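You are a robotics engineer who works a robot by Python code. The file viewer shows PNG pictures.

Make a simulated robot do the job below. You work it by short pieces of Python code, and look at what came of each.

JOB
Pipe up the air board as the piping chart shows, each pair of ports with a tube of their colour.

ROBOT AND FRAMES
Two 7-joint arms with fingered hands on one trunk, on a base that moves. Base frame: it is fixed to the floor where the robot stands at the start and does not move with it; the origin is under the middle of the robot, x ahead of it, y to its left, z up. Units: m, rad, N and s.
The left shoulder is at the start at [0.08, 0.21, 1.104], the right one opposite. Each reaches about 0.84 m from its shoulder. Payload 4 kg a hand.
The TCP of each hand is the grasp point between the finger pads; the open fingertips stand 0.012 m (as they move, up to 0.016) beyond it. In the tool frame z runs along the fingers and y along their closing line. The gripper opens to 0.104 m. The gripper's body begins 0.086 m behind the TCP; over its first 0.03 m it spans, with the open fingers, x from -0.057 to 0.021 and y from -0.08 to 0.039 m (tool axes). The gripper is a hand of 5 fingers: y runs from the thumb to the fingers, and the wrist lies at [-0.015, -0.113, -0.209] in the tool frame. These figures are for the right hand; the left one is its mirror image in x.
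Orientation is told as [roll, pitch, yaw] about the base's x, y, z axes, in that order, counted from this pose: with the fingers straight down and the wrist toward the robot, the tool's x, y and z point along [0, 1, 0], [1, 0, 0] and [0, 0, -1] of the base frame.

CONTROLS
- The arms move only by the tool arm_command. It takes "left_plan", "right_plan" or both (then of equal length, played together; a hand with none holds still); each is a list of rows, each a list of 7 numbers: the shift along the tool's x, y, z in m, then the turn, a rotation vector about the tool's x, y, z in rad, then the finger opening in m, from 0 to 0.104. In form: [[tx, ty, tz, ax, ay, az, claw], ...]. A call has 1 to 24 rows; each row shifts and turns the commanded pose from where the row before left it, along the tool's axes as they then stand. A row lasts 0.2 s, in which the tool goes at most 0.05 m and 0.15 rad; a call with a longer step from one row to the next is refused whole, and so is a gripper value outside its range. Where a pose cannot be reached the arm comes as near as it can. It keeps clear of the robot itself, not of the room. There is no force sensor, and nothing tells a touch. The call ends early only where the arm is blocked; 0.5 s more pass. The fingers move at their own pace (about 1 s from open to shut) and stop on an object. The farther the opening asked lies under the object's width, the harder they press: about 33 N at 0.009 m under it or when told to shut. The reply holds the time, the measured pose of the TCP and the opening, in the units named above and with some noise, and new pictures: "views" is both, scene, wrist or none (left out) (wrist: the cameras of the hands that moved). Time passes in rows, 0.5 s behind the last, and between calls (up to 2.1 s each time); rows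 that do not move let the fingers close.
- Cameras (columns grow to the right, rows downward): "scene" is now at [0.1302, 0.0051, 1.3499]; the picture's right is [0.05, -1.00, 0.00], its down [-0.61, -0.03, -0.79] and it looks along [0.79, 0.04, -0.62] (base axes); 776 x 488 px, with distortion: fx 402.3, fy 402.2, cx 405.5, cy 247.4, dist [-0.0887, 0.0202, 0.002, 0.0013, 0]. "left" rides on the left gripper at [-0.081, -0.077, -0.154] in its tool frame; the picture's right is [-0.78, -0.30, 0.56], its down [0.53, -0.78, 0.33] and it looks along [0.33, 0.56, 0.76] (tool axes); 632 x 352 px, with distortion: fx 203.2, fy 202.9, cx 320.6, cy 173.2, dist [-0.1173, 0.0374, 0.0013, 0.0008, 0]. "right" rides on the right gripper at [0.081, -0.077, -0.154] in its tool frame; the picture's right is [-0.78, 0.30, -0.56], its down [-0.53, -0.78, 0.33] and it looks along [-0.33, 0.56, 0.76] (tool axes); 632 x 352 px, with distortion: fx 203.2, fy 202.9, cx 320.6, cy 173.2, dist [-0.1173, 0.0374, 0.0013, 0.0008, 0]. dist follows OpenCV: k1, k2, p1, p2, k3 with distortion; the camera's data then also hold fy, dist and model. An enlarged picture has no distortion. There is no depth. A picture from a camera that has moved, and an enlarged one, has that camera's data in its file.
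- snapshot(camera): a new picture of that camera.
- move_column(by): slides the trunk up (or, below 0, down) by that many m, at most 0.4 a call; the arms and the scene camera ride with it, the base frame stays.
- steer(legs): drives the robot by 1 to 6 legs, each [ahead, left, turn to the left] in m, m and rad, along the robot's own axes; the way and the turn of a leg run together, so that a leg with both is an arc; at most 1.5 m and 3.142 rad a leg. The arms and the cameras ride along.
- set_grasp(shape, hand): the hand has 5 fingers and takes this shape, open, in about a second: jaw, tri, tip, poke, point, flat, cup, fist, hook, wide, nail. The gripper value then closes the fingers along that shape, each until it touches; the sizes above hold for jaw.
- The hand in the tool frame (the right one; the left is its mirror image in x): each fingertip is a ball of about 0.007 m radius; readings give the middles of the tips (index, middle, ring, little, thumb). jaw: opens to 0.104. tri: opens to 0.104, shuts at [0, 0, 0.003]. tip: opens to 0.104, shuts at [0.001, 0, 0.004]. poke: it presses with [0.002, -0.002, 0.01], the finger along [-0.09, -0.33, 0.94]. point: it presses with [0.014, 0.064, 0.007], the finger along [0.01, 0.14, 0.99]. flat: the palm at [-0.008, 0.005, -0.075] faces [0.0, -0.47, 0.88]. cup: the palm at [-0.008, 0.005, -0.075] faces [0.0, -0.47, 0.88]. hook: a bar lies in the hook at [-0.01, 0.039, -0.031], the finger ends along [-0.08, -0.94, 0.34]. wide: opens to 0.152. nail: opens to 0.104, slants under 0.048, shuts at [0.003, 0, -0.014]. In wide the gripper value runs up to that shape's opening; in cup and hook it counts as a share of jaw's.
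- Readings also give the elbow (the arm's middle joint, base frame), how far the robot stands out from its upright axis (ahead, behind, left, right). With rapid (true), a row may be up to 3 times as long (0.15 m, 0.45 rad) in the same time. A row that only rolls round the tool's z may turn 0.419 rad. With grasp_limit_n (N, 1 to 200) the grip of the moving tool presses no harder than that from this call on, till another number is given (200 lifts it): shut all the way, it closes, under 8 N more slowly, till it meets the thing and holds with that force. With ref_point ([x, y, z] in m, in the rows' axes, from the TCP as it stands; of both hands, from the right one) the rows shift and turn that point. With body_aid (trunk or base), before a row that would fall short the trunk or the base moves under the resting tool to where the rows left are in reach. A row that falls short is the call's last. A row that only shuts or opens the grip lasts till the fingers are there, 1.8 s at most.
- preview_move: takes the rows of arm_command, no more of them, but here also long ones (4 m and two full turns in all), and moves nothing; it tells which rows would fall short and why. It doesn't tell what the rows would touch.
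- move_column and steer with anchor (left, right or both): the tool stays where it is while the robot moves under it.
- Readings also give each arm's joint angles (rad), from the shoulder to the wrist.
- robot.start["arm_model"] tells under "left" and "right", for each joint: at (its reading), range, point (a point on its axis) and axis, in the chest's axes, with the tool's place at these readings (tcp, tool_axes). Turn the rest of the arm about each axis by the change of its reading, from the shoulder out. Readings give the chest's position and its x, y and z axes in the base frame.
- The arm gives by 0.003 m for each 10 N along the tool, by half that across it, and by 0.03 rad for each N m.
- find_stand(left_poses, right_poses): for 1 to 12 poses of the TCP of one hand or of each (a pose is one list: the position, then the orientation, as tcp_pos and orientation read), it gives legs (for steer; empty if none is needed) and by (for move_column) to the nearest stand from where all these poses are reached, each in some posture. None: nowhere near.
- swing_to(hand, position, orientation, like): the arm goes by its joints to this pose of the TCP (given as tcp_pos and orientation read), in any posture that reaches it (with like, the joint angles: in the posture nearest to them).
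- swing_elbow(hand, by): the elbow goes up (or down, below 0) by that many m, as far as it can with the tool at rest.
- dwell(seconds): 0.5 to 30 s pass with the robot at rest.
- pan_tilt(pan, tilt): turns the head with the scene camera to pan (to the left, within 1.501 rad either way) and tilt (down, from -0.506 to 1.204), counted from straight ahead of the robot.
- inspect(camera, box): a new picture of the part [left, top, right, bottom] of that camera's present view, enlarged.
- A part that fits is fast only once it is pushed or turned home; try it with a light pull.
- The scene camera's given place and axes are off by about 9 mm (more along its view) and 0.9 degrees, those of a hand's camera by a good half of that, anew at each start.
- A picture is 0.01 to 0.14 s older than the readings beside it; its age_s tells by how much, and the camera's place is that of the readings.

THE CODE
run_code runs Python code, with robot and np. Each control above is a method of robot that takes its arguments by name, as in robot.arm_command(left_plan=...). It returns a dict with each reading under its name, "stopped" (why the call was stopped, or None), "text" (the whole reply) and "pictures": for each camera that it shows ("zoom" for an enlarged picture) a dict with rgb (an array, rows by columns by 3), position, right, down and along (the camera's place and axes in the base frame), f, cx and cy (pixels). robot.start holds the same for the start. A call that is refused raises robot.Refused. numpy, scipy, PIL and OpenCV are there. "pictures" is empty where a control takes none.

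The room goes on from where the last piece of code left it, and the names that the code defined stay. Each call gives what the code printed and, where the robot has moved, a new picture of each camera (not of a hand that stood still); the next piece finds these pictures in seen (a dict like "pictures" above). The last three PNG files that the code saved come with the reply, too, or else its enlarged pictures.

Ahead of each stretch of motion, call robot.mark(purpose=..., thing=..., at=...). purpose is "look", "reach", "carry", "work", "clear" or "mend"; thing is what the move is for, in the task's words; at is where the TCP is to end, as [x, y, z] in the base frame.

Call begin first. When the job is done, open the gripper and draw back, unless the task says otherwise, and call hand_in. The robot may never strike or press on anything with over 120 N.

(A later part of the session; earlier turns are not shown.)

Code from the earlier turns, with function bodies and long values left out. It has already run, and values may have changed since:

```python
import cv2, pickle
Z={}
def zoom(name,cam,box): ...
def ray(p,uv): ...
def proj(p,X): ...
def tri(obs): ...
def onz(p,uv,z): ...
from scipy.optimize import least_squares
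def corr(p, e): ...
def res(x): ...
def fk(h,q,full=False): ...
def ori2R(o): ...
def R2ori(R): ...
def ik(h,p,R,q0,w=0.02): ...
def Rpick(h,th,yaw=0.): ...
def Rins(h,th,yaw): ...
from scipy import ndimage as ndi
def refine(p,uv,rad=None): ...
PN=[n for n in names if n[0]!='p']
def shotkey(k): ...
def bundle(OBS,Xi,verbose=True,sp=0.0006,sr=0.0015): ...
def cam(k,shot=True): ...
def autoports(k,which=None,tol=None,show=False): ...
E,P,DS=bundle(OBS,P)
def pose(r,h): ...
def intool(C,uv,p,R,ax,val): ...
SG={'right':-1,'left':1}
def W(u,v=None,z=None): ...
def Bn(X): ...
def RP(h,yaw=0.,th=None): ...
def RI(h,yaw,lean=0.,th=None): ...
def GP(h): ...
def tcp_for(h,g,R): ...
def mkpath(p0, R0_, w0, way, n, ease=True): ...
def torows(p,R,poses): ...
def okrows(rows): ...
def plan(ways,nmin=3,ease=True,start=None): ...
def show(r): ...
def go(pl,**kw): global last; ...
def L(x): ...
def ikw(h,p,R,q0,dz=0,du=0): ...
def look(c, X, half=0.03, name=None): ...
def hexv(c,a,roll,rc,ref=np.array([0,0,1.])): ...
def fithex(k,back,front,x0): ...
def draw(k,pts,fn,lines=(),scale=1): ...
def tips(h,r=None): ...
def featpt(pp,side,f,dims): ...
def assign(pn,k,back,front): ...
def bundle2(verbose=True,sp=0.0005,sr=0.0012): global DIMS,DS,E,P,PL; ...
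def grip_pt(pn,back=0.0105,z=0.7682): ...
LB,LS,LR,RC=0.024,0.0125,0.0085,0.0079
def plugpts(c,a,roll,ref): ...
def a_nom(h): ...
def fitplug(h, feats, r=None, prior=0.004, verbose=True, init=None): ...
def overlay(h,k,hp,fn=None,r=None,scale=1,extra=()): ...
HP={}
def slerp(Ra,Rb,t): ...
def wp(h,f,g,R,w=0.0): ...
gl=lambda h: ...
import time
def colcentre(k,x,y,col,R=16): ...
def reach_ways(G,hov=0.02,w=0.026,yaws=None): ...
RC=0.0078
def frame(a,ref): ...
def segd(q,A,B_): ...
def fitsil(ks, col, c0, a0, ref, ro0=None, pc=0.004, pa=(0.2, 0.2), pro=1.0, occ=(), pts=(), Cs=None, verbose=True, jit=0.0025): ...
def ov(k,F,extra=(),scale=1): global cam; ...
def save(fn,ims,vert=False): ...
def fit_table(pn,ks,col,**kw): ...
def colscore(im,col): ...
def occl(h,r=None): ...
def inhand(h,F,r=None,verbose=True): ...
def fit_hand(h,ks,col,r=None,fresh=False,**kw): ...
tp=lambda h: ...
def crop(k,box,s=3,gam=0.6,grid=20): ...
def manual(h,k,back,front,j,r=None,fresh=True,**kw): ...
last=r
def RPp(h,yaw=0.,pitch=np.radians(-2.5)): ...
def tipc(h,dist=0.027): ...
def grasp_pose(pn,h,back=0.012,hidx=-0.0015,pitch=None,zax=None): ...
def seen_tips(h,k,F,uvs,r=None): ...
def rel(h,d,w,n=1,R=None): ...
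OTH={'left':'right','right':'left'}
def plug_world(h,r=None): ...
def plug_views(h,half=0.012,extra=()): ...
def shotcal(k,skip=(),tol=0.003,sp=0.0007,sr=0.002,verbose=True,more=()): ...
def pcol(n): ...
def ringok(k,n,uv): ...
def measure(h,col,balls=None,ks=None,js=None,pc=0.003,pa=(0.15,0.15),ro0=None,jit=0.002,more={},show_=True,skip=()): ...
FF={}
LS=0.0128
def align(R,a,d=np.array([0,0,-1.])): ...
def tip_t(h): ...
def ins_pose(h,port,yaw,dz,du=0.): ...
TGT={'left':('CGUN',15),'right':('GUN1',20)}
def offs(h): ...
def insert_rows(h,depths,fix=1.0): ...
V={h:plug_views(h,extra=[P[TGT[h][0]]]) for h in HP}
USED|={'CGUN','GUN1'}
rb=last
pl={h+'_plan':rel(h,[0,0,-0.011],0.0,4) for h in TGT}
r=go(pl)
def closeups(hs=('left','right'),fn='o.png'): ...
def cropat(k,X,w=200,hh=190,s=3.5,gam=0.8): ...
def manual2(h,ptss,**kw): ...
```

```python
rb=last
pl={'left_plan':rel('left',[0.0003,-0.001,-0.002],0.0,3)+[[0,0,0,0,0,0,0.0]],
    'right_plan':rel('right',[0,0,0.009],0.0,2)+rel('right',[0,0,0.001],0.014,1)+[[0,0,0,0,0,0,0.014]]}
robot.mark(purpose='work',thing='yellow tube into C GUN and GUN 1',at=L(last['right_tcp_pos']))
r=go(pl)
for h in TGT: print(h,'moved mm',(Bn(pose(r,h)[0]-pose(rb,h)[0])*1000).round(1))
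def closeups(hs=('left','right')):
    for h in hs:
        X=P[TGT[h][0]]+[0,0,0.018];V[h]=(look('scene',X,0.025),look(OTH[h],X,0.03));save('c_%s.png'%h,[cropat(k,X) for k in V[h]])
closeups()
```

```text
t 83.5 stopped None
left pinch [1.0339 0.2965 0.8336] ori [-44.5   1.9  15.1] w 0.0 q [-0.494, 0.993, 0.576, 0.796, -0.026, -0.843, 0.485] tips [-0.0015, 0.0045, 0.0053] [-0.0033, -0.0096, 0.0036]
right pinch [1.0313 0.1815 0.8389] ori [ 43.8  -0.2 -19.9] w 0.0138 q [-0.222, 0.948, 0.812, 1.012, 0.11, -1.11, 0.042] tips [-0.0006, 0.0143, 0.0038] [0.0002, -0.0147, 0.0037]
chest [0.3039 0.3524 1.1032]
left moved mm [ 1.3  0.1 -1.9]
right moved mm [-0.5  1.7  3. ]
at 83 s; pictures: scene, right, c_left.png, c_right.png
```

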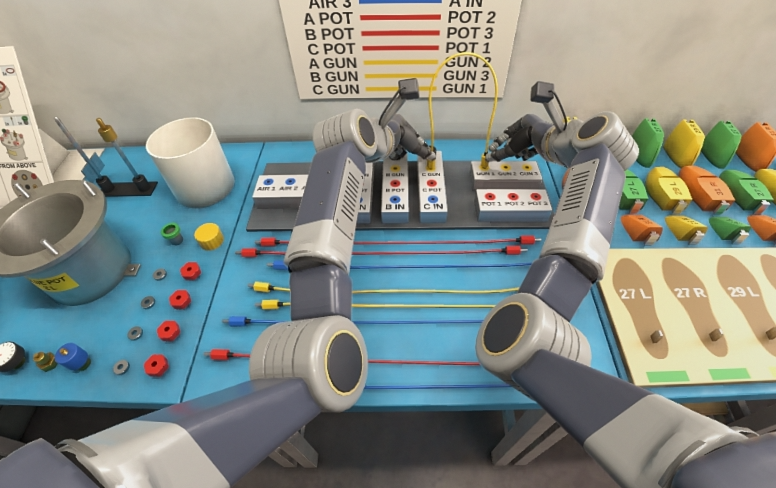

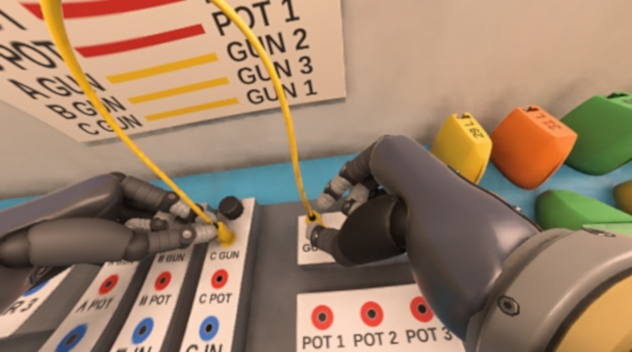

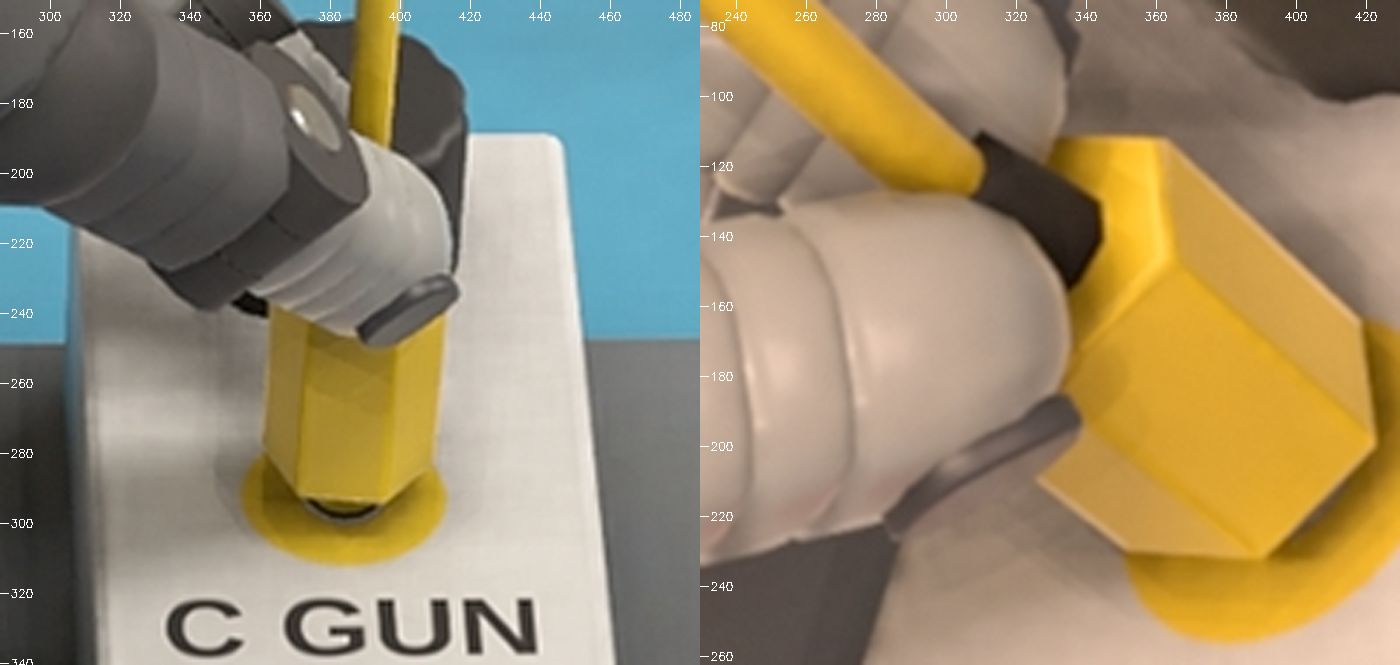

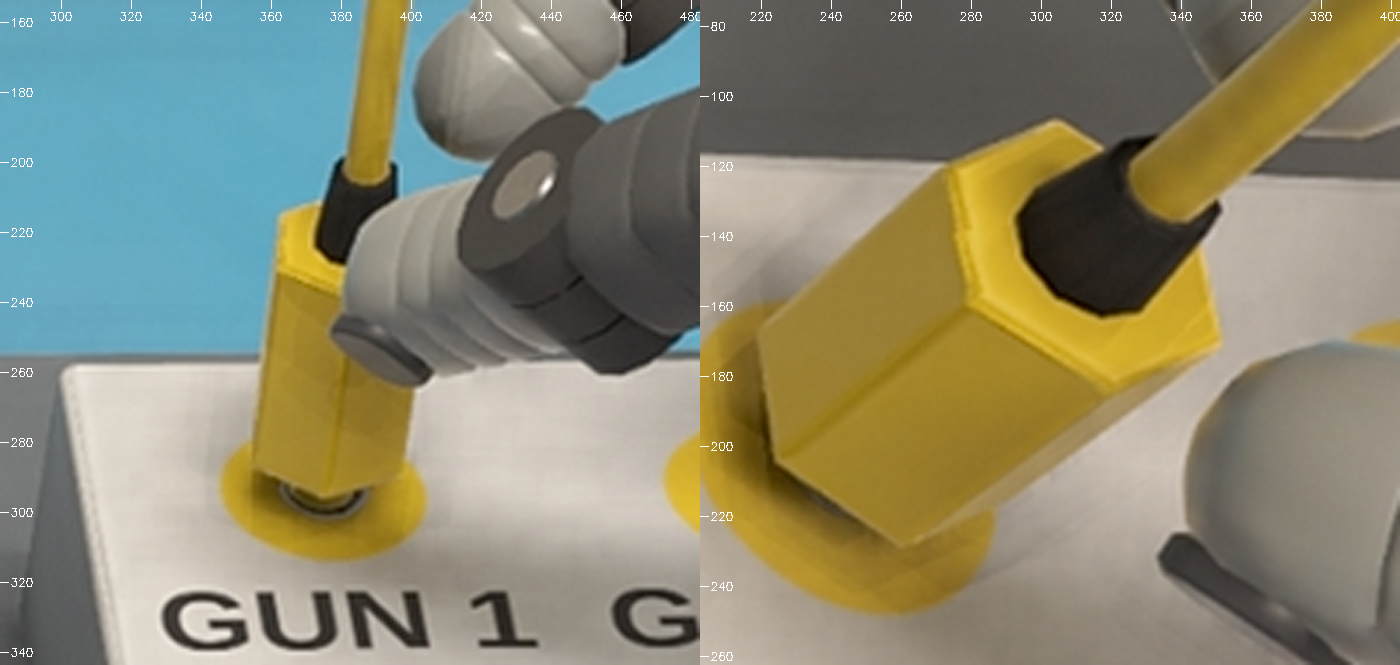

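```python
rb=last
r=go({'left_plan':rel('left',[0,-0.0005,-0.004],0.0,3)})
for h in TGT: print(h,'moved mm',(Bn(pose(r,h)[0]-pose(rb,h)[0])*1000).round(1))
closeups(('left',))
```

```text
t 84.2 stopped None
left pinch [1.0345 0.296  0.8332] ori [-44.7   1.9  15.3] w 0.0 q [-0.492, 0.991, 0.576, 0.792, -0.023, -0.833, 0.483] tips [-0.0017, 0.0053, 0.004] [-0.0033, -0.0096, 0.0036]
right pinch [1.0309 0.1816 0.8394] ori [ 43.8  -0.3 -19.9] w 0.0138 q [-0.222, 0.948, 0.812, 1.012, 0.11, -1.11, 0.042] tips [-0.0006, 0.0143, 0.0038] [0.0002, -0.0147, 0.0037]
chest [0.3034 0.3527 1.1033]
left moved mm [ 0.6 -0.5 -0.4]
right moved mm [-0.3  0.2  0.5]
at 84 s; pictures: scene, c_left.png
```

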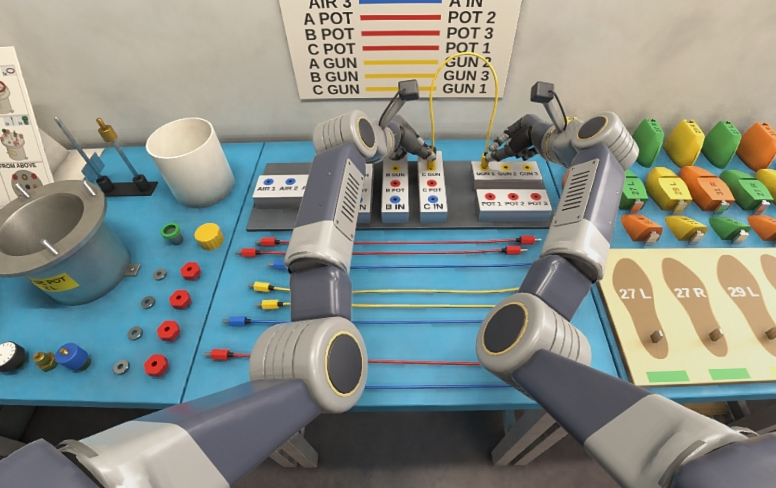

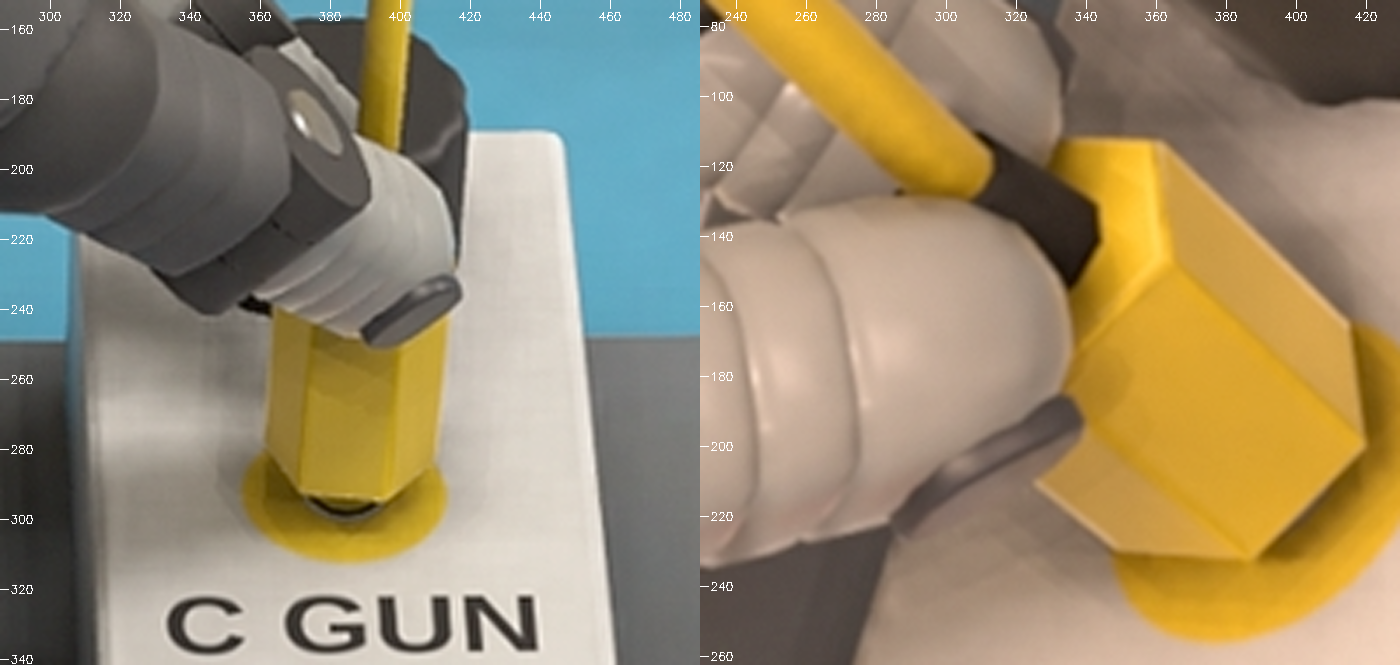

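```python
rb=last
r=go({'left_plan':rel('left',[-0.0003,0.0015,0.012],0.0,3)})
for h in TGT: print(h,'moved mm',(Bn(pose(r,h)[0]-pose(rb,h)[0])*1000).round(1))
closeups(('left',))
```

```text
t 85.1 stopped None
left pinch [1.0349 0.2951 0.8353] ori [-44.1   2.2  15. ] w 0.0 q [-0.496, 0.995, 0.572, 0.806, -0.037, -0.862, 0.494] tips [-0.0014, 0.0051, 0.0043] [-0.0028, -0.0082, 0.0038]
right pinch [1.0308 0.1801 0.8389] ori [ 43.8  -0.2 -19.9] w 0.0138 q [-0.223, 0.946, 0.812, 1.016, 0.11, -1.112, 0.044] tips [-0.0006, 0.0143, 0.0038] [0.0002, -0.0147, 0.0037]
chest [0.3056 0.3529 1.1042]
left moved mm [ 0.4 -0.9  2.2]
right moved mm [-0.1 -1.5 -0.5]
at 86 s; pictures: scene, c_left.png
```

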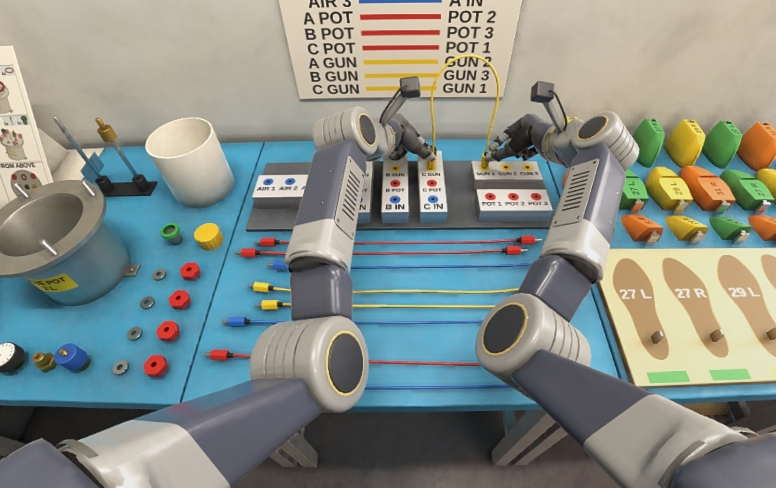

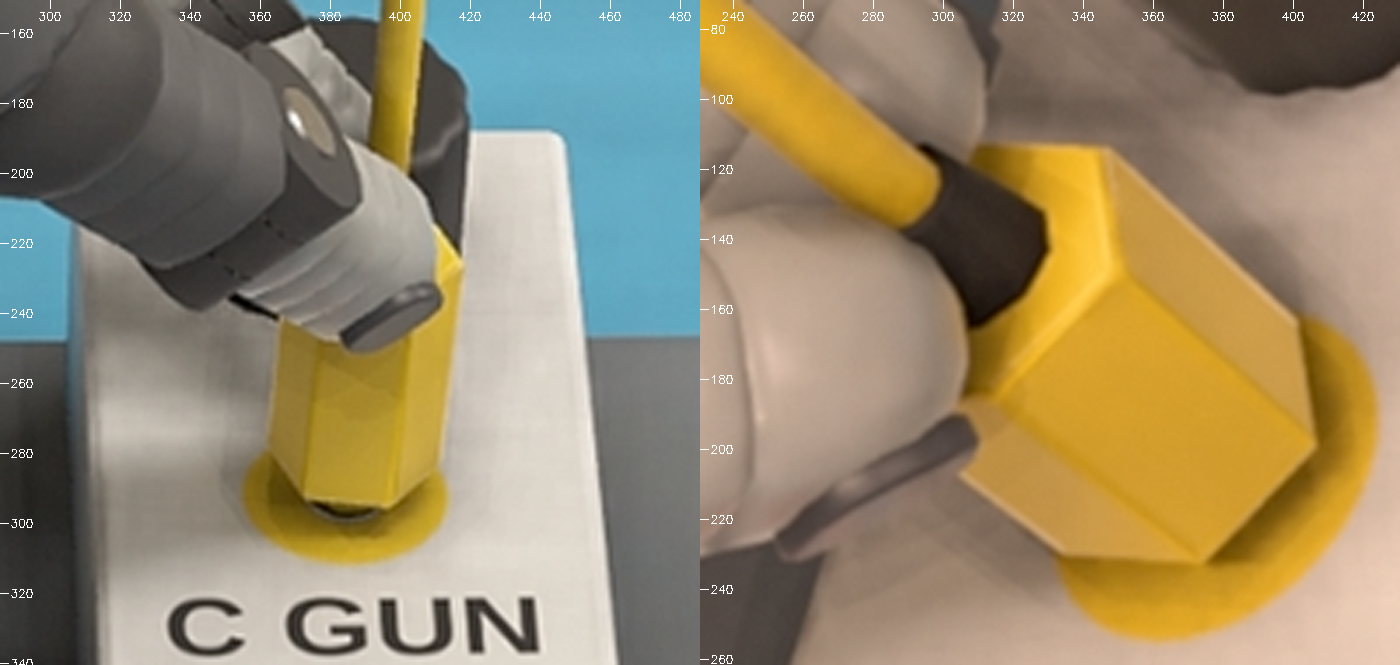

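```python
X=P['GUN1']+[0,0,0.03]
ka=look('right',X,0.03);kb=look('scene',X,0.025);kc=look('left',X,0.035)
save('o.png',[cropat(ka,X,280,300,2.2),cropat(kc,X,280,300,2.2)]);save('o2.png',[cropat(kb,X,200,200,4)])
```

```text
at 86 s; pictures: o.png, o2.png
```

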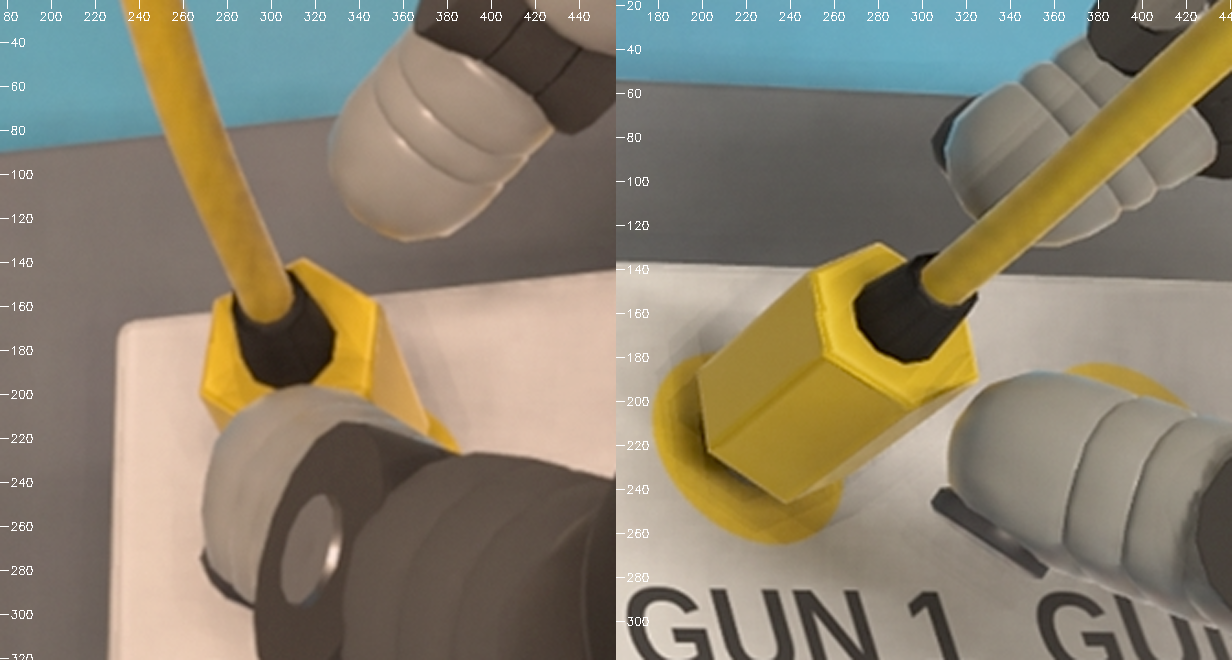

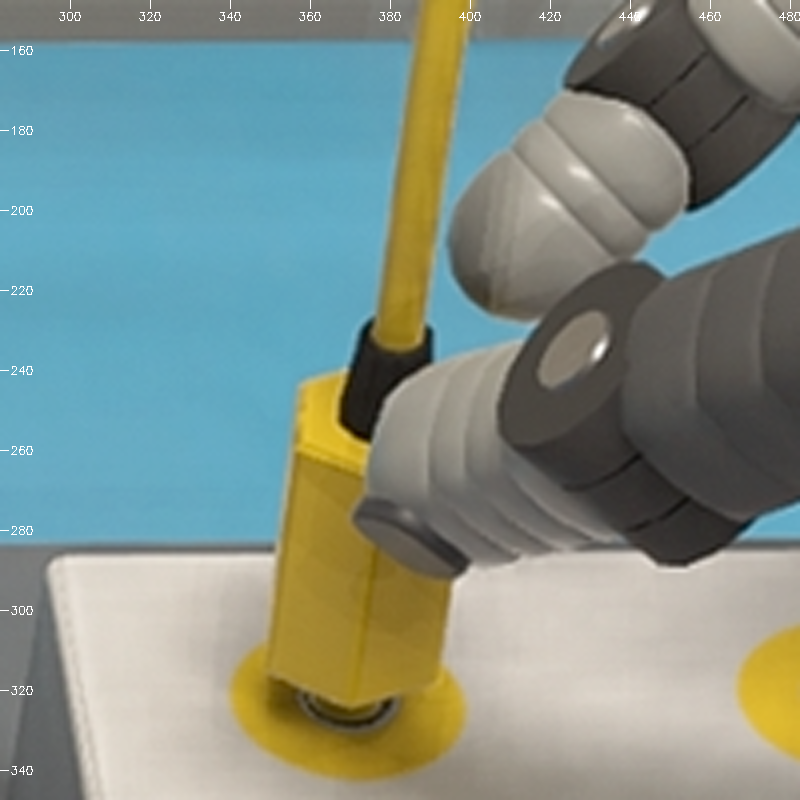

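```python
ka2=look('right',[P['POT1'],P['POT2']],0.02);ka3=look('right',[P['CPOT'],P['BPOT']],0.02);kc2=look('left',[P['POT1'],P['POT2']],0.02);kc3=look('left',[P['CPOT'],P['CIN']],0.02)
Cs={ka:shotcal(ka,more=(ka2,ka3),sp=0.0015,sr=0.004),kb:shotcal(kb),kc:shotcal(kc,more=(kc2,kc3),sp=0.0015,sr=0.004,tol=0.005)}
pts=[(ka,'b',u) for u in [(314,138),(350,160),(268,199),(274,157)]]+[(ka,'j',(297,155))]
pts+=[(kc,'b',u) for u in [(280,128),(250,142),(256,178),(295,203),(325,190)]]+[(kc,'f',u) for u in [(199,186),(204,223),(239,246)]]+[(kc,'j',(313,145))]
pts+=[(kb,'f',u) for u in [(350,316),(372,324),(393,317)]]+[(kb,'b',(356,258)),(kb,'j',(383,231))]
h='right';p,R=pose(last,h);ref=R@(np.cross([0,1.,0],a_nom(h))*SG[h])
F=fitsil([],'y',P['GUN1']+[0,0,0.029],np.array([0,0,-1.]),ref,ro0=HP[h][2],pts=pts,Cs=Cs,pc=0.003,pa=(0.1,0.1),jit=0);inhand(h,F);FF[h]=F;offs(h)
Xi,e=tri([(Cs[ka],(365,91)),(Cs[kb],(415,207)),(Cs[kc],(350,93))]);print('index',Bn(Xi),e,Bn(tips(h)[0]))
Xt,e=tri([(Cs[ka],(318,245)),(Cs[kb],(399,265)),(Cs[kc],(355,228))]);print('thumb',Bn(Xt),e,Bn(tips(h)[1]))
print('pinch - neck',Bn((Xi+Xt)/2-(F['c']-F['a']*0.007)),'pinch - port',Bn((Xi+Xt)/2-P['GUN1']))
save('o.png',[ov(k,F) for k in (ka,kc)])
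```

```text
r_171 ['POT1', 'POT2', 'BPOT', 'CPOT'] corr [ 0.0005 -0.0005  0.0002  0.001  -0.0013  0.0005] max res 0.4
s_172 ['CPOT', 'GUN2', 'GUN3'] corr [-0.0001 -0.     -0.0001  0.0003 -0.0001  0.0001] max res 0.3
l_173 ['POT1', 'POT2', 'BPOT', 'CIN', 'CPOT'] corr [ 0.0003  0.0007 -0.0004 -0.0011  0.0003 -0.    ] max res 0.5
inliers 0/0 back [1.0335 0.1883 0.8314] tip [1.0333 0.1862 0.7946] axis [-0.0059 -0.0566 -0.9984] roll 11 sd [0.0001 0.0001 0.     0.005  0.0038 0.0074]
right pivot 2.9 side 0.6 roll 11 tips (along,up,side) mm [[-5.9, 9.6, 14.7], [-6.8, 9.1, -14.3]]
  >> right GUN1 tip offset mm [ 0.01 -0.52 -7.56] axis tilt deg [-0.3 -3.2]
index [1.0446 0.1766 0.8401] [0.0001, 0.0, 0.0002] [1.0441 0.1747 0.838 ]
thumb [1.0178 0.1855 0.839 ] [0.0003, 0.0004, 0.0003] [1.017  0.185  0.8385]
pinch - neck [-0.0023 -0.0077  0.0012] pinch - port [-0.0021 -0.0057  0.0374]
at 86 s; pictures: o.png
```

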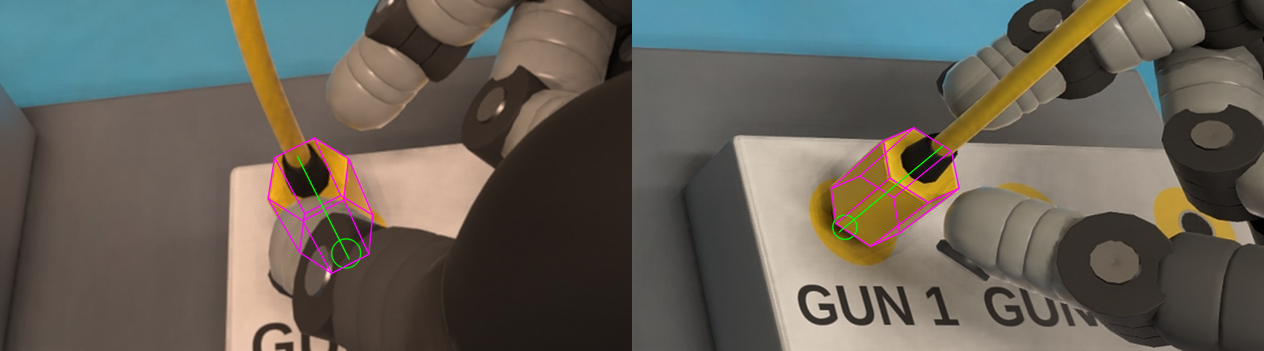

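```python
h='right';rb=last
rows=rel(h,[0.0023,0.0082,-0.0005],0.014,2)+[[0,0,0,0,0,0,0.0]]*2+rel(h,[-0.0002,-0.002,0],0.0,1)+rel(h,[0,0,0.003],0.0,2)
robot.mark(purpose='work',thing='yellow plug in GUN 1, light pull',at=L(last['right_tcp_pos']))
r=go({'right_plan':rows},grasp_limit_n=5)
print(h,'moved mm',(Bn(pose(r,h)[0]-pose(rb,h)[0])*1000).round(1))
closeups(('right',))
```

```text
t 88.4 stopped None
left pinch [1.0328 0.2947 0.8353] ori [-44.1   2.2  14.9] w 0.0 q [-0.497, 0.995, 0.571, 0.81, -0.037, -0.866, 0.494] tips [-0.0005, 0.0052, 0.0055] [0.0, -0.0073, 0.0043]
right pinch [1.036  0.1891 0.8395] ori [ 43.7  -0.1 -19.9] w 0.0 q [-0.234, 0.953, 0.805, 1.005, 0.101, -1.1, 0.059] tips [0.0022, 0.006, 0.0045] [-0.0011, -0.0077, 0.0033]
chest [0.3058 0.353  1.1043]
right moved mm [5.2 9.  0.6]
at 89 s; pictures: scene, right, c_right.png
```

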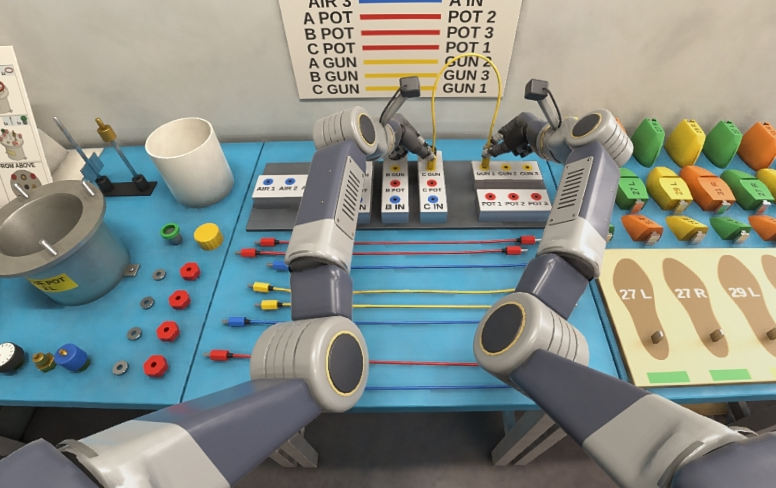

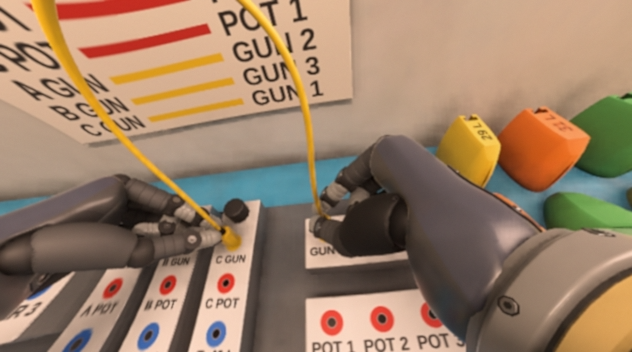

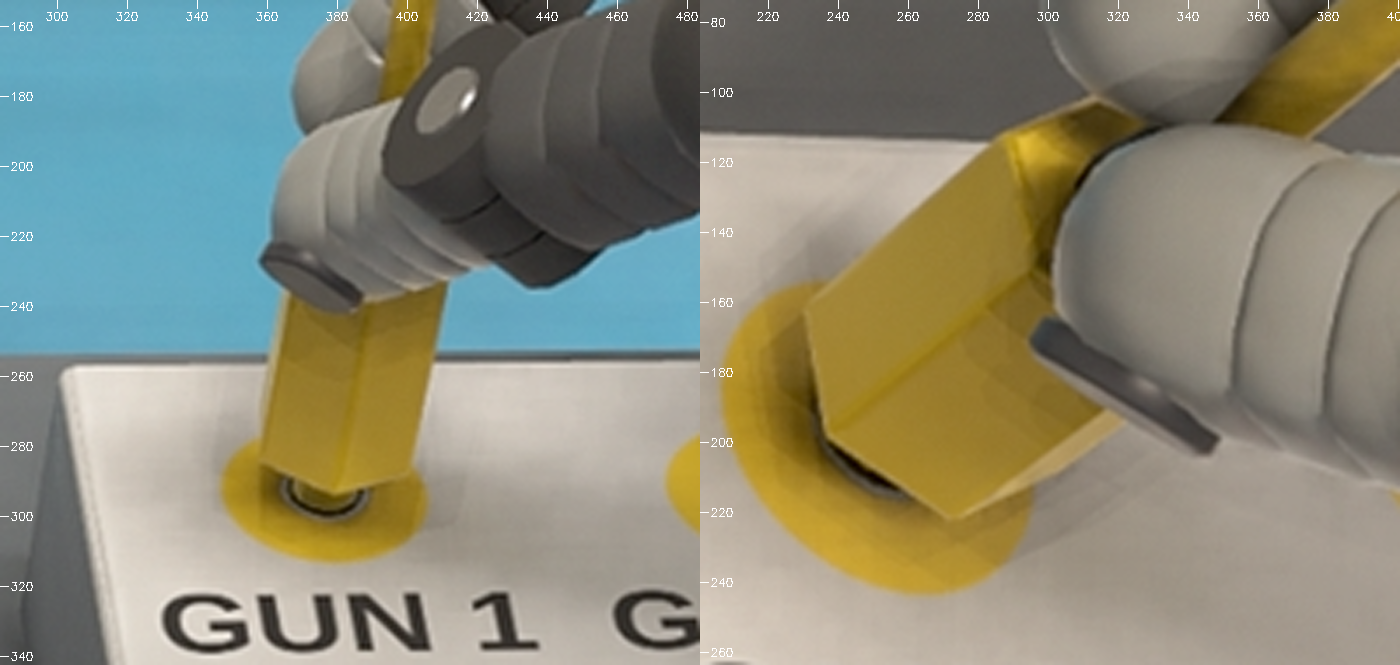

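```python
def calset(c):
    # pictures of free ports from camera c, for tying its present pose to the board
    free=[n for n in PN if n not in USED]
    full=robot.snapshot(camera=c)['pictures'][c];C=corr(full,E[c[0]]);H,Wd=full['rgb'].shape[:2];out=[]
    for grp in (['POT1','POT2','POT3'],['CPOT','CIN','BPOT','BIN'],['APOT','AIN'],['AIR1','AIR2','AIR3']):
        g=[n for n in grp if n in free and (P[n]-C['position'])@C['along']>0.05 and np.all(np.abs(proj(C,P[n])-[Wd/2,H/2])<[Wd/2-8,H/2-8])]
        if g: out.append(look(c,[P[n] for n in g],0.015))
    return tuple(out)
def views(port,cams,half=0.03):
    X=P[port]+[0,0,0.022];ks=[];Cs={}
    for c in cams:
        k=look(c,X,half if c!='scene' else 0.025);ks.append(k)
        Cs[k]=shotcal(k,more=calset(c) if c!='scene' else (),sp=0.0015,sr=0.004,tol=0.005)
    return ks,Cs
kR,CR=views('GUN1',['scene','left']);kL,CL=views('CGUN',['scene','right'])
save('c_right.png',[cropat(k,P['GUN1']+[0,0,0.02]) for k in kR]);save('c_left.png',[cropat(k,P['CGUN']+[0,0,0.02]) for k in kL])
```

```text
s_180 ['CPOT', 'GUN2', 'GUN3', 'POT1', 'POT2', 'POT3'] corr [-0.0001  0.0002 -0.0001  0.0006 -0.0002  0.0004] max res 0.2
l_181 ['POT1', 'POT2', 'POT3', 'BIN', 'BPOT', 'CIN', 'CPOT'] corr [ 0.0005  0.0006 -0.0007 -0.0011 -0.0003 -0.0003] max res 8.3
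s_186 ['BGUN', 'BPOT', 'CPOT', 'POT1'] corr [-0.     -0.0001 -0.      0.0005 -0.0003  0.0004] max res 0.1
r_187 ['POT1', 'POT2', 'BIN', 'BPOT', 'CIN', 'CPOT', 'AIN', 'APOT', 'BIN', 'APOT'] corr [ 0.0004 -0.0017 -0.      0.0006 -0.0016  0.0006] max res 1.1
at 89 s; pictures: c_right.png, c_left.png
```

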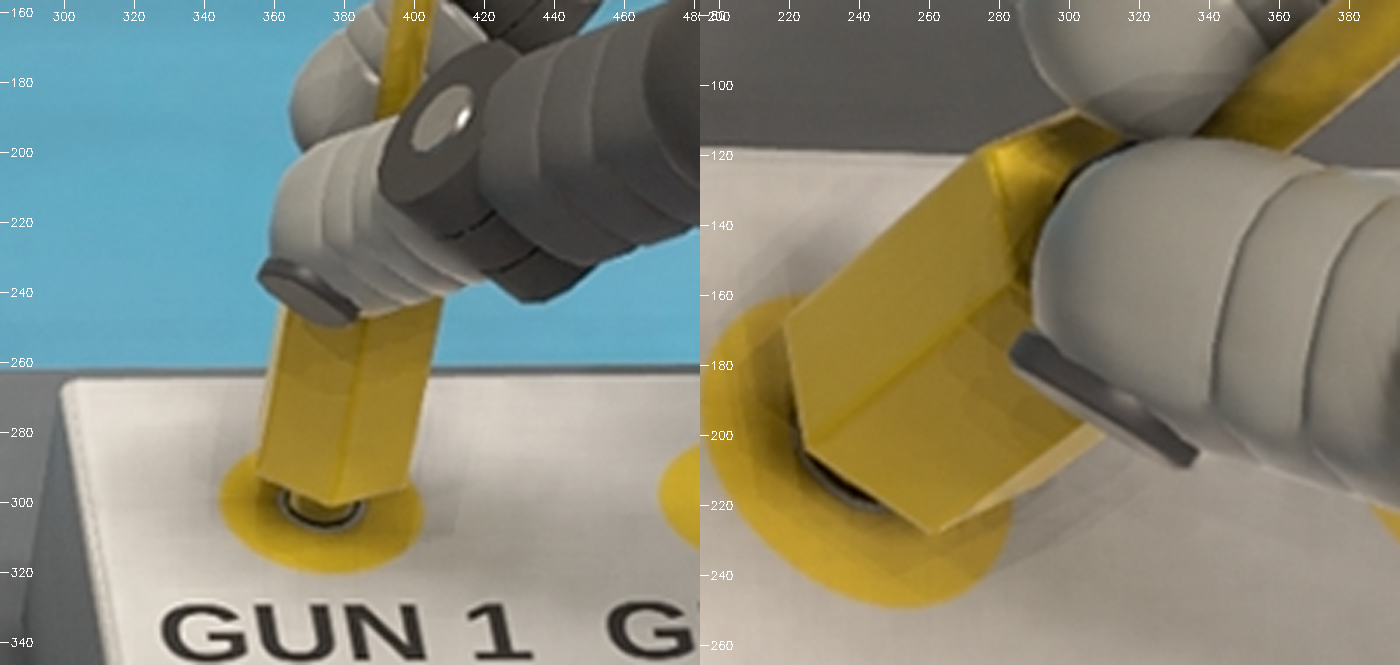

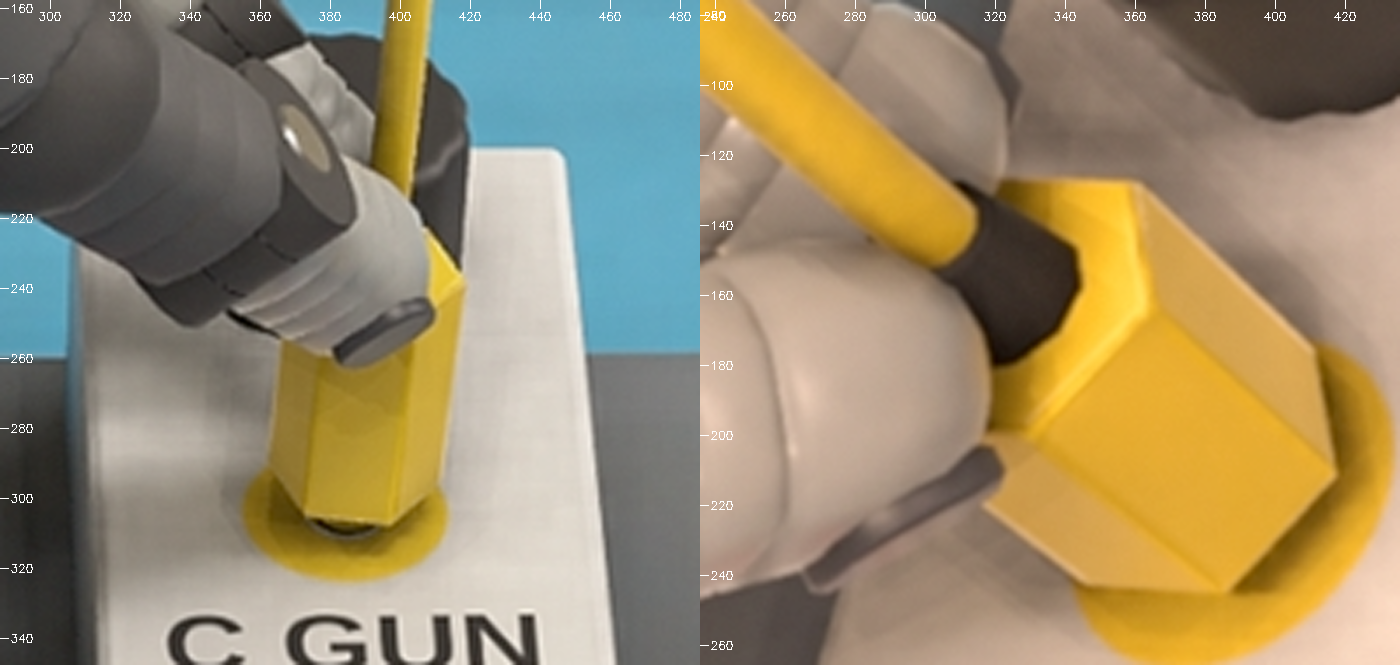

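```python
def fitedge(ks,col,c0,a0,ref,ro0,Cs,pc=0.003,pa=0.1,pro=0.3,port=None,verbose=True,starts=None,pts=()):
    IM={k:ndi.gaussian_filter(np.log(Z[k]['rgb'].astype(float)+25),(0.7,0.7,0)) for k in ks};SC={k:colscore(Z[k]['rgb'],col) for k in ks}
    e1,e2=frame(a0,ref)
    def un(x):
        a=a0+x[3]*e1+x[4]*e2;return c0+x[0]*a0+x[1]*e1+x[2]*e2,a/np.linalg.norm(a),x[5]
    def verts(x):
        c,a,ro=un(x);return np.r_[hexv(c+a*0.0002,a,ro,RC,ref),hexv(c+a*(LB-0.0002),a,ro,RC,ref)]
    faces=[list(range(6)),list(range(6,12))]+[[i,(i+1)%6,(i+1)%6+6,i+6] for i in range(6)]
    ED={}
    for fi,f in enumerate(faces):
        for i,j in zip(f,f[1:]+f[:1]): ED.setdefault((min(i,j),max(i,j)),[]).append(fi)
    def samples(x,rng):
        out=[];V_=verts(x);c,a,ro=un(x);cen=V_.mean(0);tot=0
        for k in ks:
            C=Cs[k];q=proj(C,V_);s=C['f']/((c-C['position'])@C['along']);H,Wd=SC[k].shape
            vis=[]
            for f in faces:
                m=V_[f].mean(0);n=(m-cen)/np.linalg.norm(m-cen);d=C['position']-m;vis.append(n@d/np.linalg.norm(d))
            for (i,j),(f1,f2) in ED.items():
                if max(vis[f1],vis[f2])<0.05: continue
                fin=f1 if vis[f1]>vis[f2] else f2;inner=min(vis[f1],vis[f2])>0.0
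                if inner and min(vis[f1],vis[f2])<0.2: continue
                d=q[j]-q[i];Ln=np.linalg.norm(d);m=int(Ln/s/0.001)
                if m<2: continue
                n=np.array([d[1],-d[0]])/Ln;n*=np.sign(n@(q[i]-q[faces[fin]].mean(0)))
                t=(np.arange(m)+.5)/m*0.8+0.1;Q=q[i]+t[:,None]*d
                Q=Q[segd(Q,proj(C,c),proj(C,c-a*0.03))>0.0048*s]
                o=np.arange(-rng*s-3,rng*s+3.01,0.5)
                if not len(Q): continue
                xy=Q[:,None,:]+o[None,:,None]*n
                okk=(xy.min((1,2))>=0)&(xy[...,0].max(1)<=Wd-1)&(xy[...,1].max(1)<=H-1);Q=Q[okk];xy=xy[okk]
                if not len(Q): continue
                co=[xy[...,1],xy[...,0]];v=ndi.map_coordinates(SC[k],co,order=1)
                g=np.sqrt(sum(ndi.gaussian_filter1d(ndi.map_coordinates(IM[k][...,ch],co,order=1),1.5,axis=1,order=1)**2 for ch in range(3)))
                for qq,vv,gg in zip(Q,v,g):
                    ok=vv[:-10]>0.5
                    if inner: ok&=vv[10:]>0.5
                    gs=np.minimum(gg[5:-5],0.05)*ok*np.exp(-0.5*(o[5:-5]/(rng*s))**2)*((gg[5:-5]>=gg[4:-6])&(gg[5:-5]>=gg[6:-4]))
                    if not ok.any(): continue
                    tot+=1;b=np.argmax(gs)+5
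                    if gs[b-5]>0.006:
                        w=gg[b-2:b+3];out.append((k,i,j,qq+n*(w@o[b-2:b+3])/w.sum(),s,0.0003 if inner else 0.00018))
        return out,tot
    def pack(S):
        return [(k,np.array([s[1] for s in S if s[0]==k],int),np.array([s[2] for s in S if s[0]==k],int),np.array([s[3] for s in S if s[0]==k]).reshape(-1,2),np.array([s[4]*s[5] for s in S if s[0]==k])) for k in ks]
    def resid(x,SP):
        V_=verts(x);c,a,ro=un(x);r=[]
        for k,i,j,m,sg in SP:
            q=proj(Cs[k],V_);d=q[j]-q[i];r.append((d[:,0]*(m[:,1]-q[i,1])-d[:,1]*(m[:,0]-q[i,0]))/np.hypot(d[:,0],d[:,1])/sg)
        for k,kind,uv in pts:
            X={'j':c-a*LR,'b':V_[:6],'f':V_[6:],'ball':c+a*(LB+LS-0.003)}[kind];qq=np.atleast_2d(proj(Cs[k],X));s=Cs[k]['f']/((c-Cs[k]['position'])@Cs[k]['along'])
            r.append((qq[np.argmin(np.linalg.norm(qq-uv,axis=1))]-uv)/s/0.00015)
        if port is not None:
            t=(P[port][2]-0.003-c[2])/a[2];r.append((c+a*t-P[port])[:2]/0.0003)
        return np.concatenate(r+[x[:3]/pc,x[3:5]/pa,[(x[5]-ro0)/pro]])
    res=[]
    for st in (starts or [np.zeros(6)]):
        x=np.array(st,float);x[5]+=ro0
        for rng in (0.0025,0.0018,0.001,0.0007):
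            S,tot=samples(x,rng);SP=pack(S)
            x=least_squares(resid,x,args=(SP,),loss='cauchy',f_scale=1.5 if rng<0.0015 else 4.,x_scale=[.001]*3+[.03]*3,max_nfev=12).x
        r=resid(x,SP);inl=int((np.abs(r[:len(S)])<1.5).sum());res.append((inl-0.5*np.minimum(r[len(S):]**2,9).sum(),inl,tot,x))
    res.sort(key=lambda t:-t[0]);sc,inl,tot,x=res[0];c,a,ro=un(x)
    if verbose: print('inl %d/%d'%(inl,tot),'roll %.0f'%np.degrees(ro),'others',[(round(t[0]),round(np.linalg.norm(t[3][:3]-x[:3])*1000,1)) for t in res[1:4]])
    return dict(c=c,a=a,ro=ro,ref=ref,Cs=Cs)
def seated_fit(h,ks,Cs,col,depths=(0.005,0.0075,0.010,0.0125),port=None,ro=None,ref=None):
    port=port or TGT[h][0]
    if ref is None: ref=pose(last,h)[1]@(np.cross([0,1.,0],a_nom(h))*SG[h])
    st=[[d-0.008,0,0,0,0,dr] for d in depths for dr in (-0.15,0.15)]
    F=fitedge(ks,col,P[port]+[0,0,LB+LS-0.008],np.array([0,0,-1.]),ref,HP[h][2] if ro is None else ro,Cs,pc=0.005,pa=0.08,port=port,starts=st)
    t=F['c']+F['a']*(LB+LS);print('  >>',port,'gap mm %.1f'%((t[2]-P[port][2]+LS)*1000),'top leans (u,v) deg',(-np.degrees(Bn(F['a'])[:2])).round(1),'tip off',(Bn(t-P[port])[:2]*1000).round(1))
    return F
def ovc(F,ks,X,w=200,hh=190,s=2,extra=()):
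    out=[]
    for k in ks:
        im=ov(k,F,extra,scale=s);uv=proj(F['Cs'][k],X);H,Wd=Z[k]['rgb'].shape[:2];x0=int(np.clip(uv[0]-w/2,0,Wd-w));y0=int(np.clip(uv[1]-hh/2,0,H-hh))
        out.append(im[y0*s:(y0+hh)*s,x0*s:(x0+w)*s])
    return out
t0=time.time()
FF['right']=seated_fit('right',kR,CR,'y');FF['left']=seated_fit('left',kL,CL,'y');print(time.time()-t0)
save('o.png',ovc(FF['left'],kL,P['CGUN']+[0,0,.02])+ovc(FF['right'],kR,P['GUN1']+[0,0,.02]))
```

```text
inl 114/133 roll 12 others [(113, np.float64(0.1)), (110, np.float64(0.6)), (109, np.float64(1.6))]
  >> GUN1 gap mm 4.7 top leans (u,v) deg [ 3.7 -0.6] tip off [-0.5 -0.2]
inl 165/179 roll 9 others [(165, np.float64(0.1)), (161, np.float64(0.1)), (160, np.float64(0.1))]
  >> CGUN gap mm 3.8 top leans (u,v) deg [ 1.  -2.8] tip off [-0.1  0.2]
4.961518049240112
at 89 s; pictures: o.png
```

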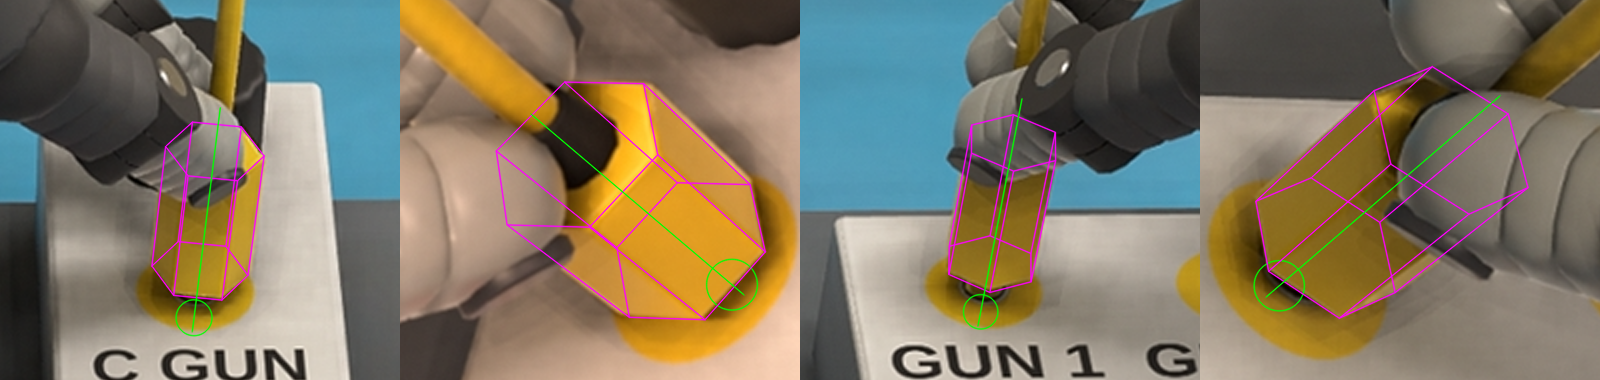

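```python
def ringpts(k,C,port,rng=0.003):
    SC=colscore(Z[k]['rgb'],pcol(port));im=Z[k]['rgb'].astype(float);H,Wd=SC.shape;out=[]
    sat=(im.max(2)-im.min(2))/(im.max(2)+5)
    for t in np.linspace(0,2*np.pi,72,endpoint=False):
        d=np.array([np.cos(t),np.sin(t),0]);rr=np.linspace(0.0095-rng,0.0095+rng,61)
        q=proj(C,P[port]+rr[:,None]*d)
        if q.min()<0 or q[:,0].max()>Wd-1 or q[:,1].max()>H-1: continue
        v=ndi.map_coordinates(sat,[q[:,1],q[:,0]],order=1);g=-ndi.gaussian_filter1d(v,1.5,order=1);b=np.argmax(g[5:-5])+5
        br=ndi.map_coordinates(im.max(2),[q[:,1],q[:,0]],order=1)
        if v[b-5]-v[b+5]>0.25 and br[b+5]>90: 
            w=g[b-3:b+4].clip(0);out.append((w@q[b-3:b+4])/w.sum())
    return np.array(out)
RR=0.0095
def ringcal(k,port,C=None,verbose=True):
    C=C or cam(k);d=np.zeros(6)
    for rng in (0.003,0.002,0.001):
        Q=ringpts(k,corr(C,d),port,rng)
        def f(x):
            Cc=corr(C,np.r_[x,0,0,0,0]);D=(Q[:,0:1]-Cc['cx'])/Cc['f']*Cc['right']+(Q[:,1:2]-Cc['cy'])/Cc['f']*Cc['down']+Cc['along']
            X=Cc['position']+D*((P[port][2]-Cc['position'][2])/D[:,2])[:,None]
            return np.r_[(np.linalg.norm((X-P[port])[:,:2],axis=1)-RR)/0.00015,x/0.003]
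        s=least_squares(f,d[:2],loss='cauchy',x_scale=0.001);d[:2]=s.x
    if verbose: print(k,'ring pts',int((np.abs(s.fun)<1.5).sum()),'/',len(Q),'shift mm',(s.x*1000).round(2))
    return corr(C,d)
for k,pt in ((kL[0],'BGUN'),(kL[0],'CGUN'),(kL[1],'CGUN')): ringcal(k,pt,CL[k])
for nm,ks in (('entry',('s_155','r_156')),('#1',('s_159','r_160')),('#2',('s_163','r_164')),('#3',('s_167','r_168')),('unl',('s_169','r_170'))):
    Cs={ks[0]:shotcal(ks[0],verbose=False),ks[1]:ringcal(ks[1],'CGUN')};print(nm);seated_fit('left',ks,Cs,'y')
for nm,ks in (('entry',('s_157','l_158')),('#1',('s_161','l_162')),('open',('s_165','l_166'))):
    Cs={ks[0]:shotcal(ks[0],verbose=False),ks[1]:ringcal(ks[1],'GUN1')};print(nm);seated_fit('right',ks,Cs,'y')
```

```text
Traceback (most recent call last):
  File "code70", line 26, in <module>
    for k,pt in ((kL[0],'BGUN'),(kL[0],'CGUN'),(kL[1],'CGUN')): ringcal(k,pt,CL[k])
                                                                ~~~~~~~^^^^^^^^^^^^
  File "code70", line 23, in ringcal
    s=least_squares(f,d[:2],loss='cauchy',x_scale=0.001);d[:2]=s.x
  File "code70", line 20, in f
    Cc=corr(C,np.r_[x,0,0,0,0]);D=(Q[:,0:1]-Cc['cx'])/Cc['f']*Cc['right']+(Q[:,1:2]-Cc['cy'])/Cc['f']*Cc['down']+Cc['along']
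                                   ~^^^^^^^
IndexError: too many indices for array: array is 1-dimensional, but 2 were indexed
at 89 s; pictures: none, as the robot has not moved
```

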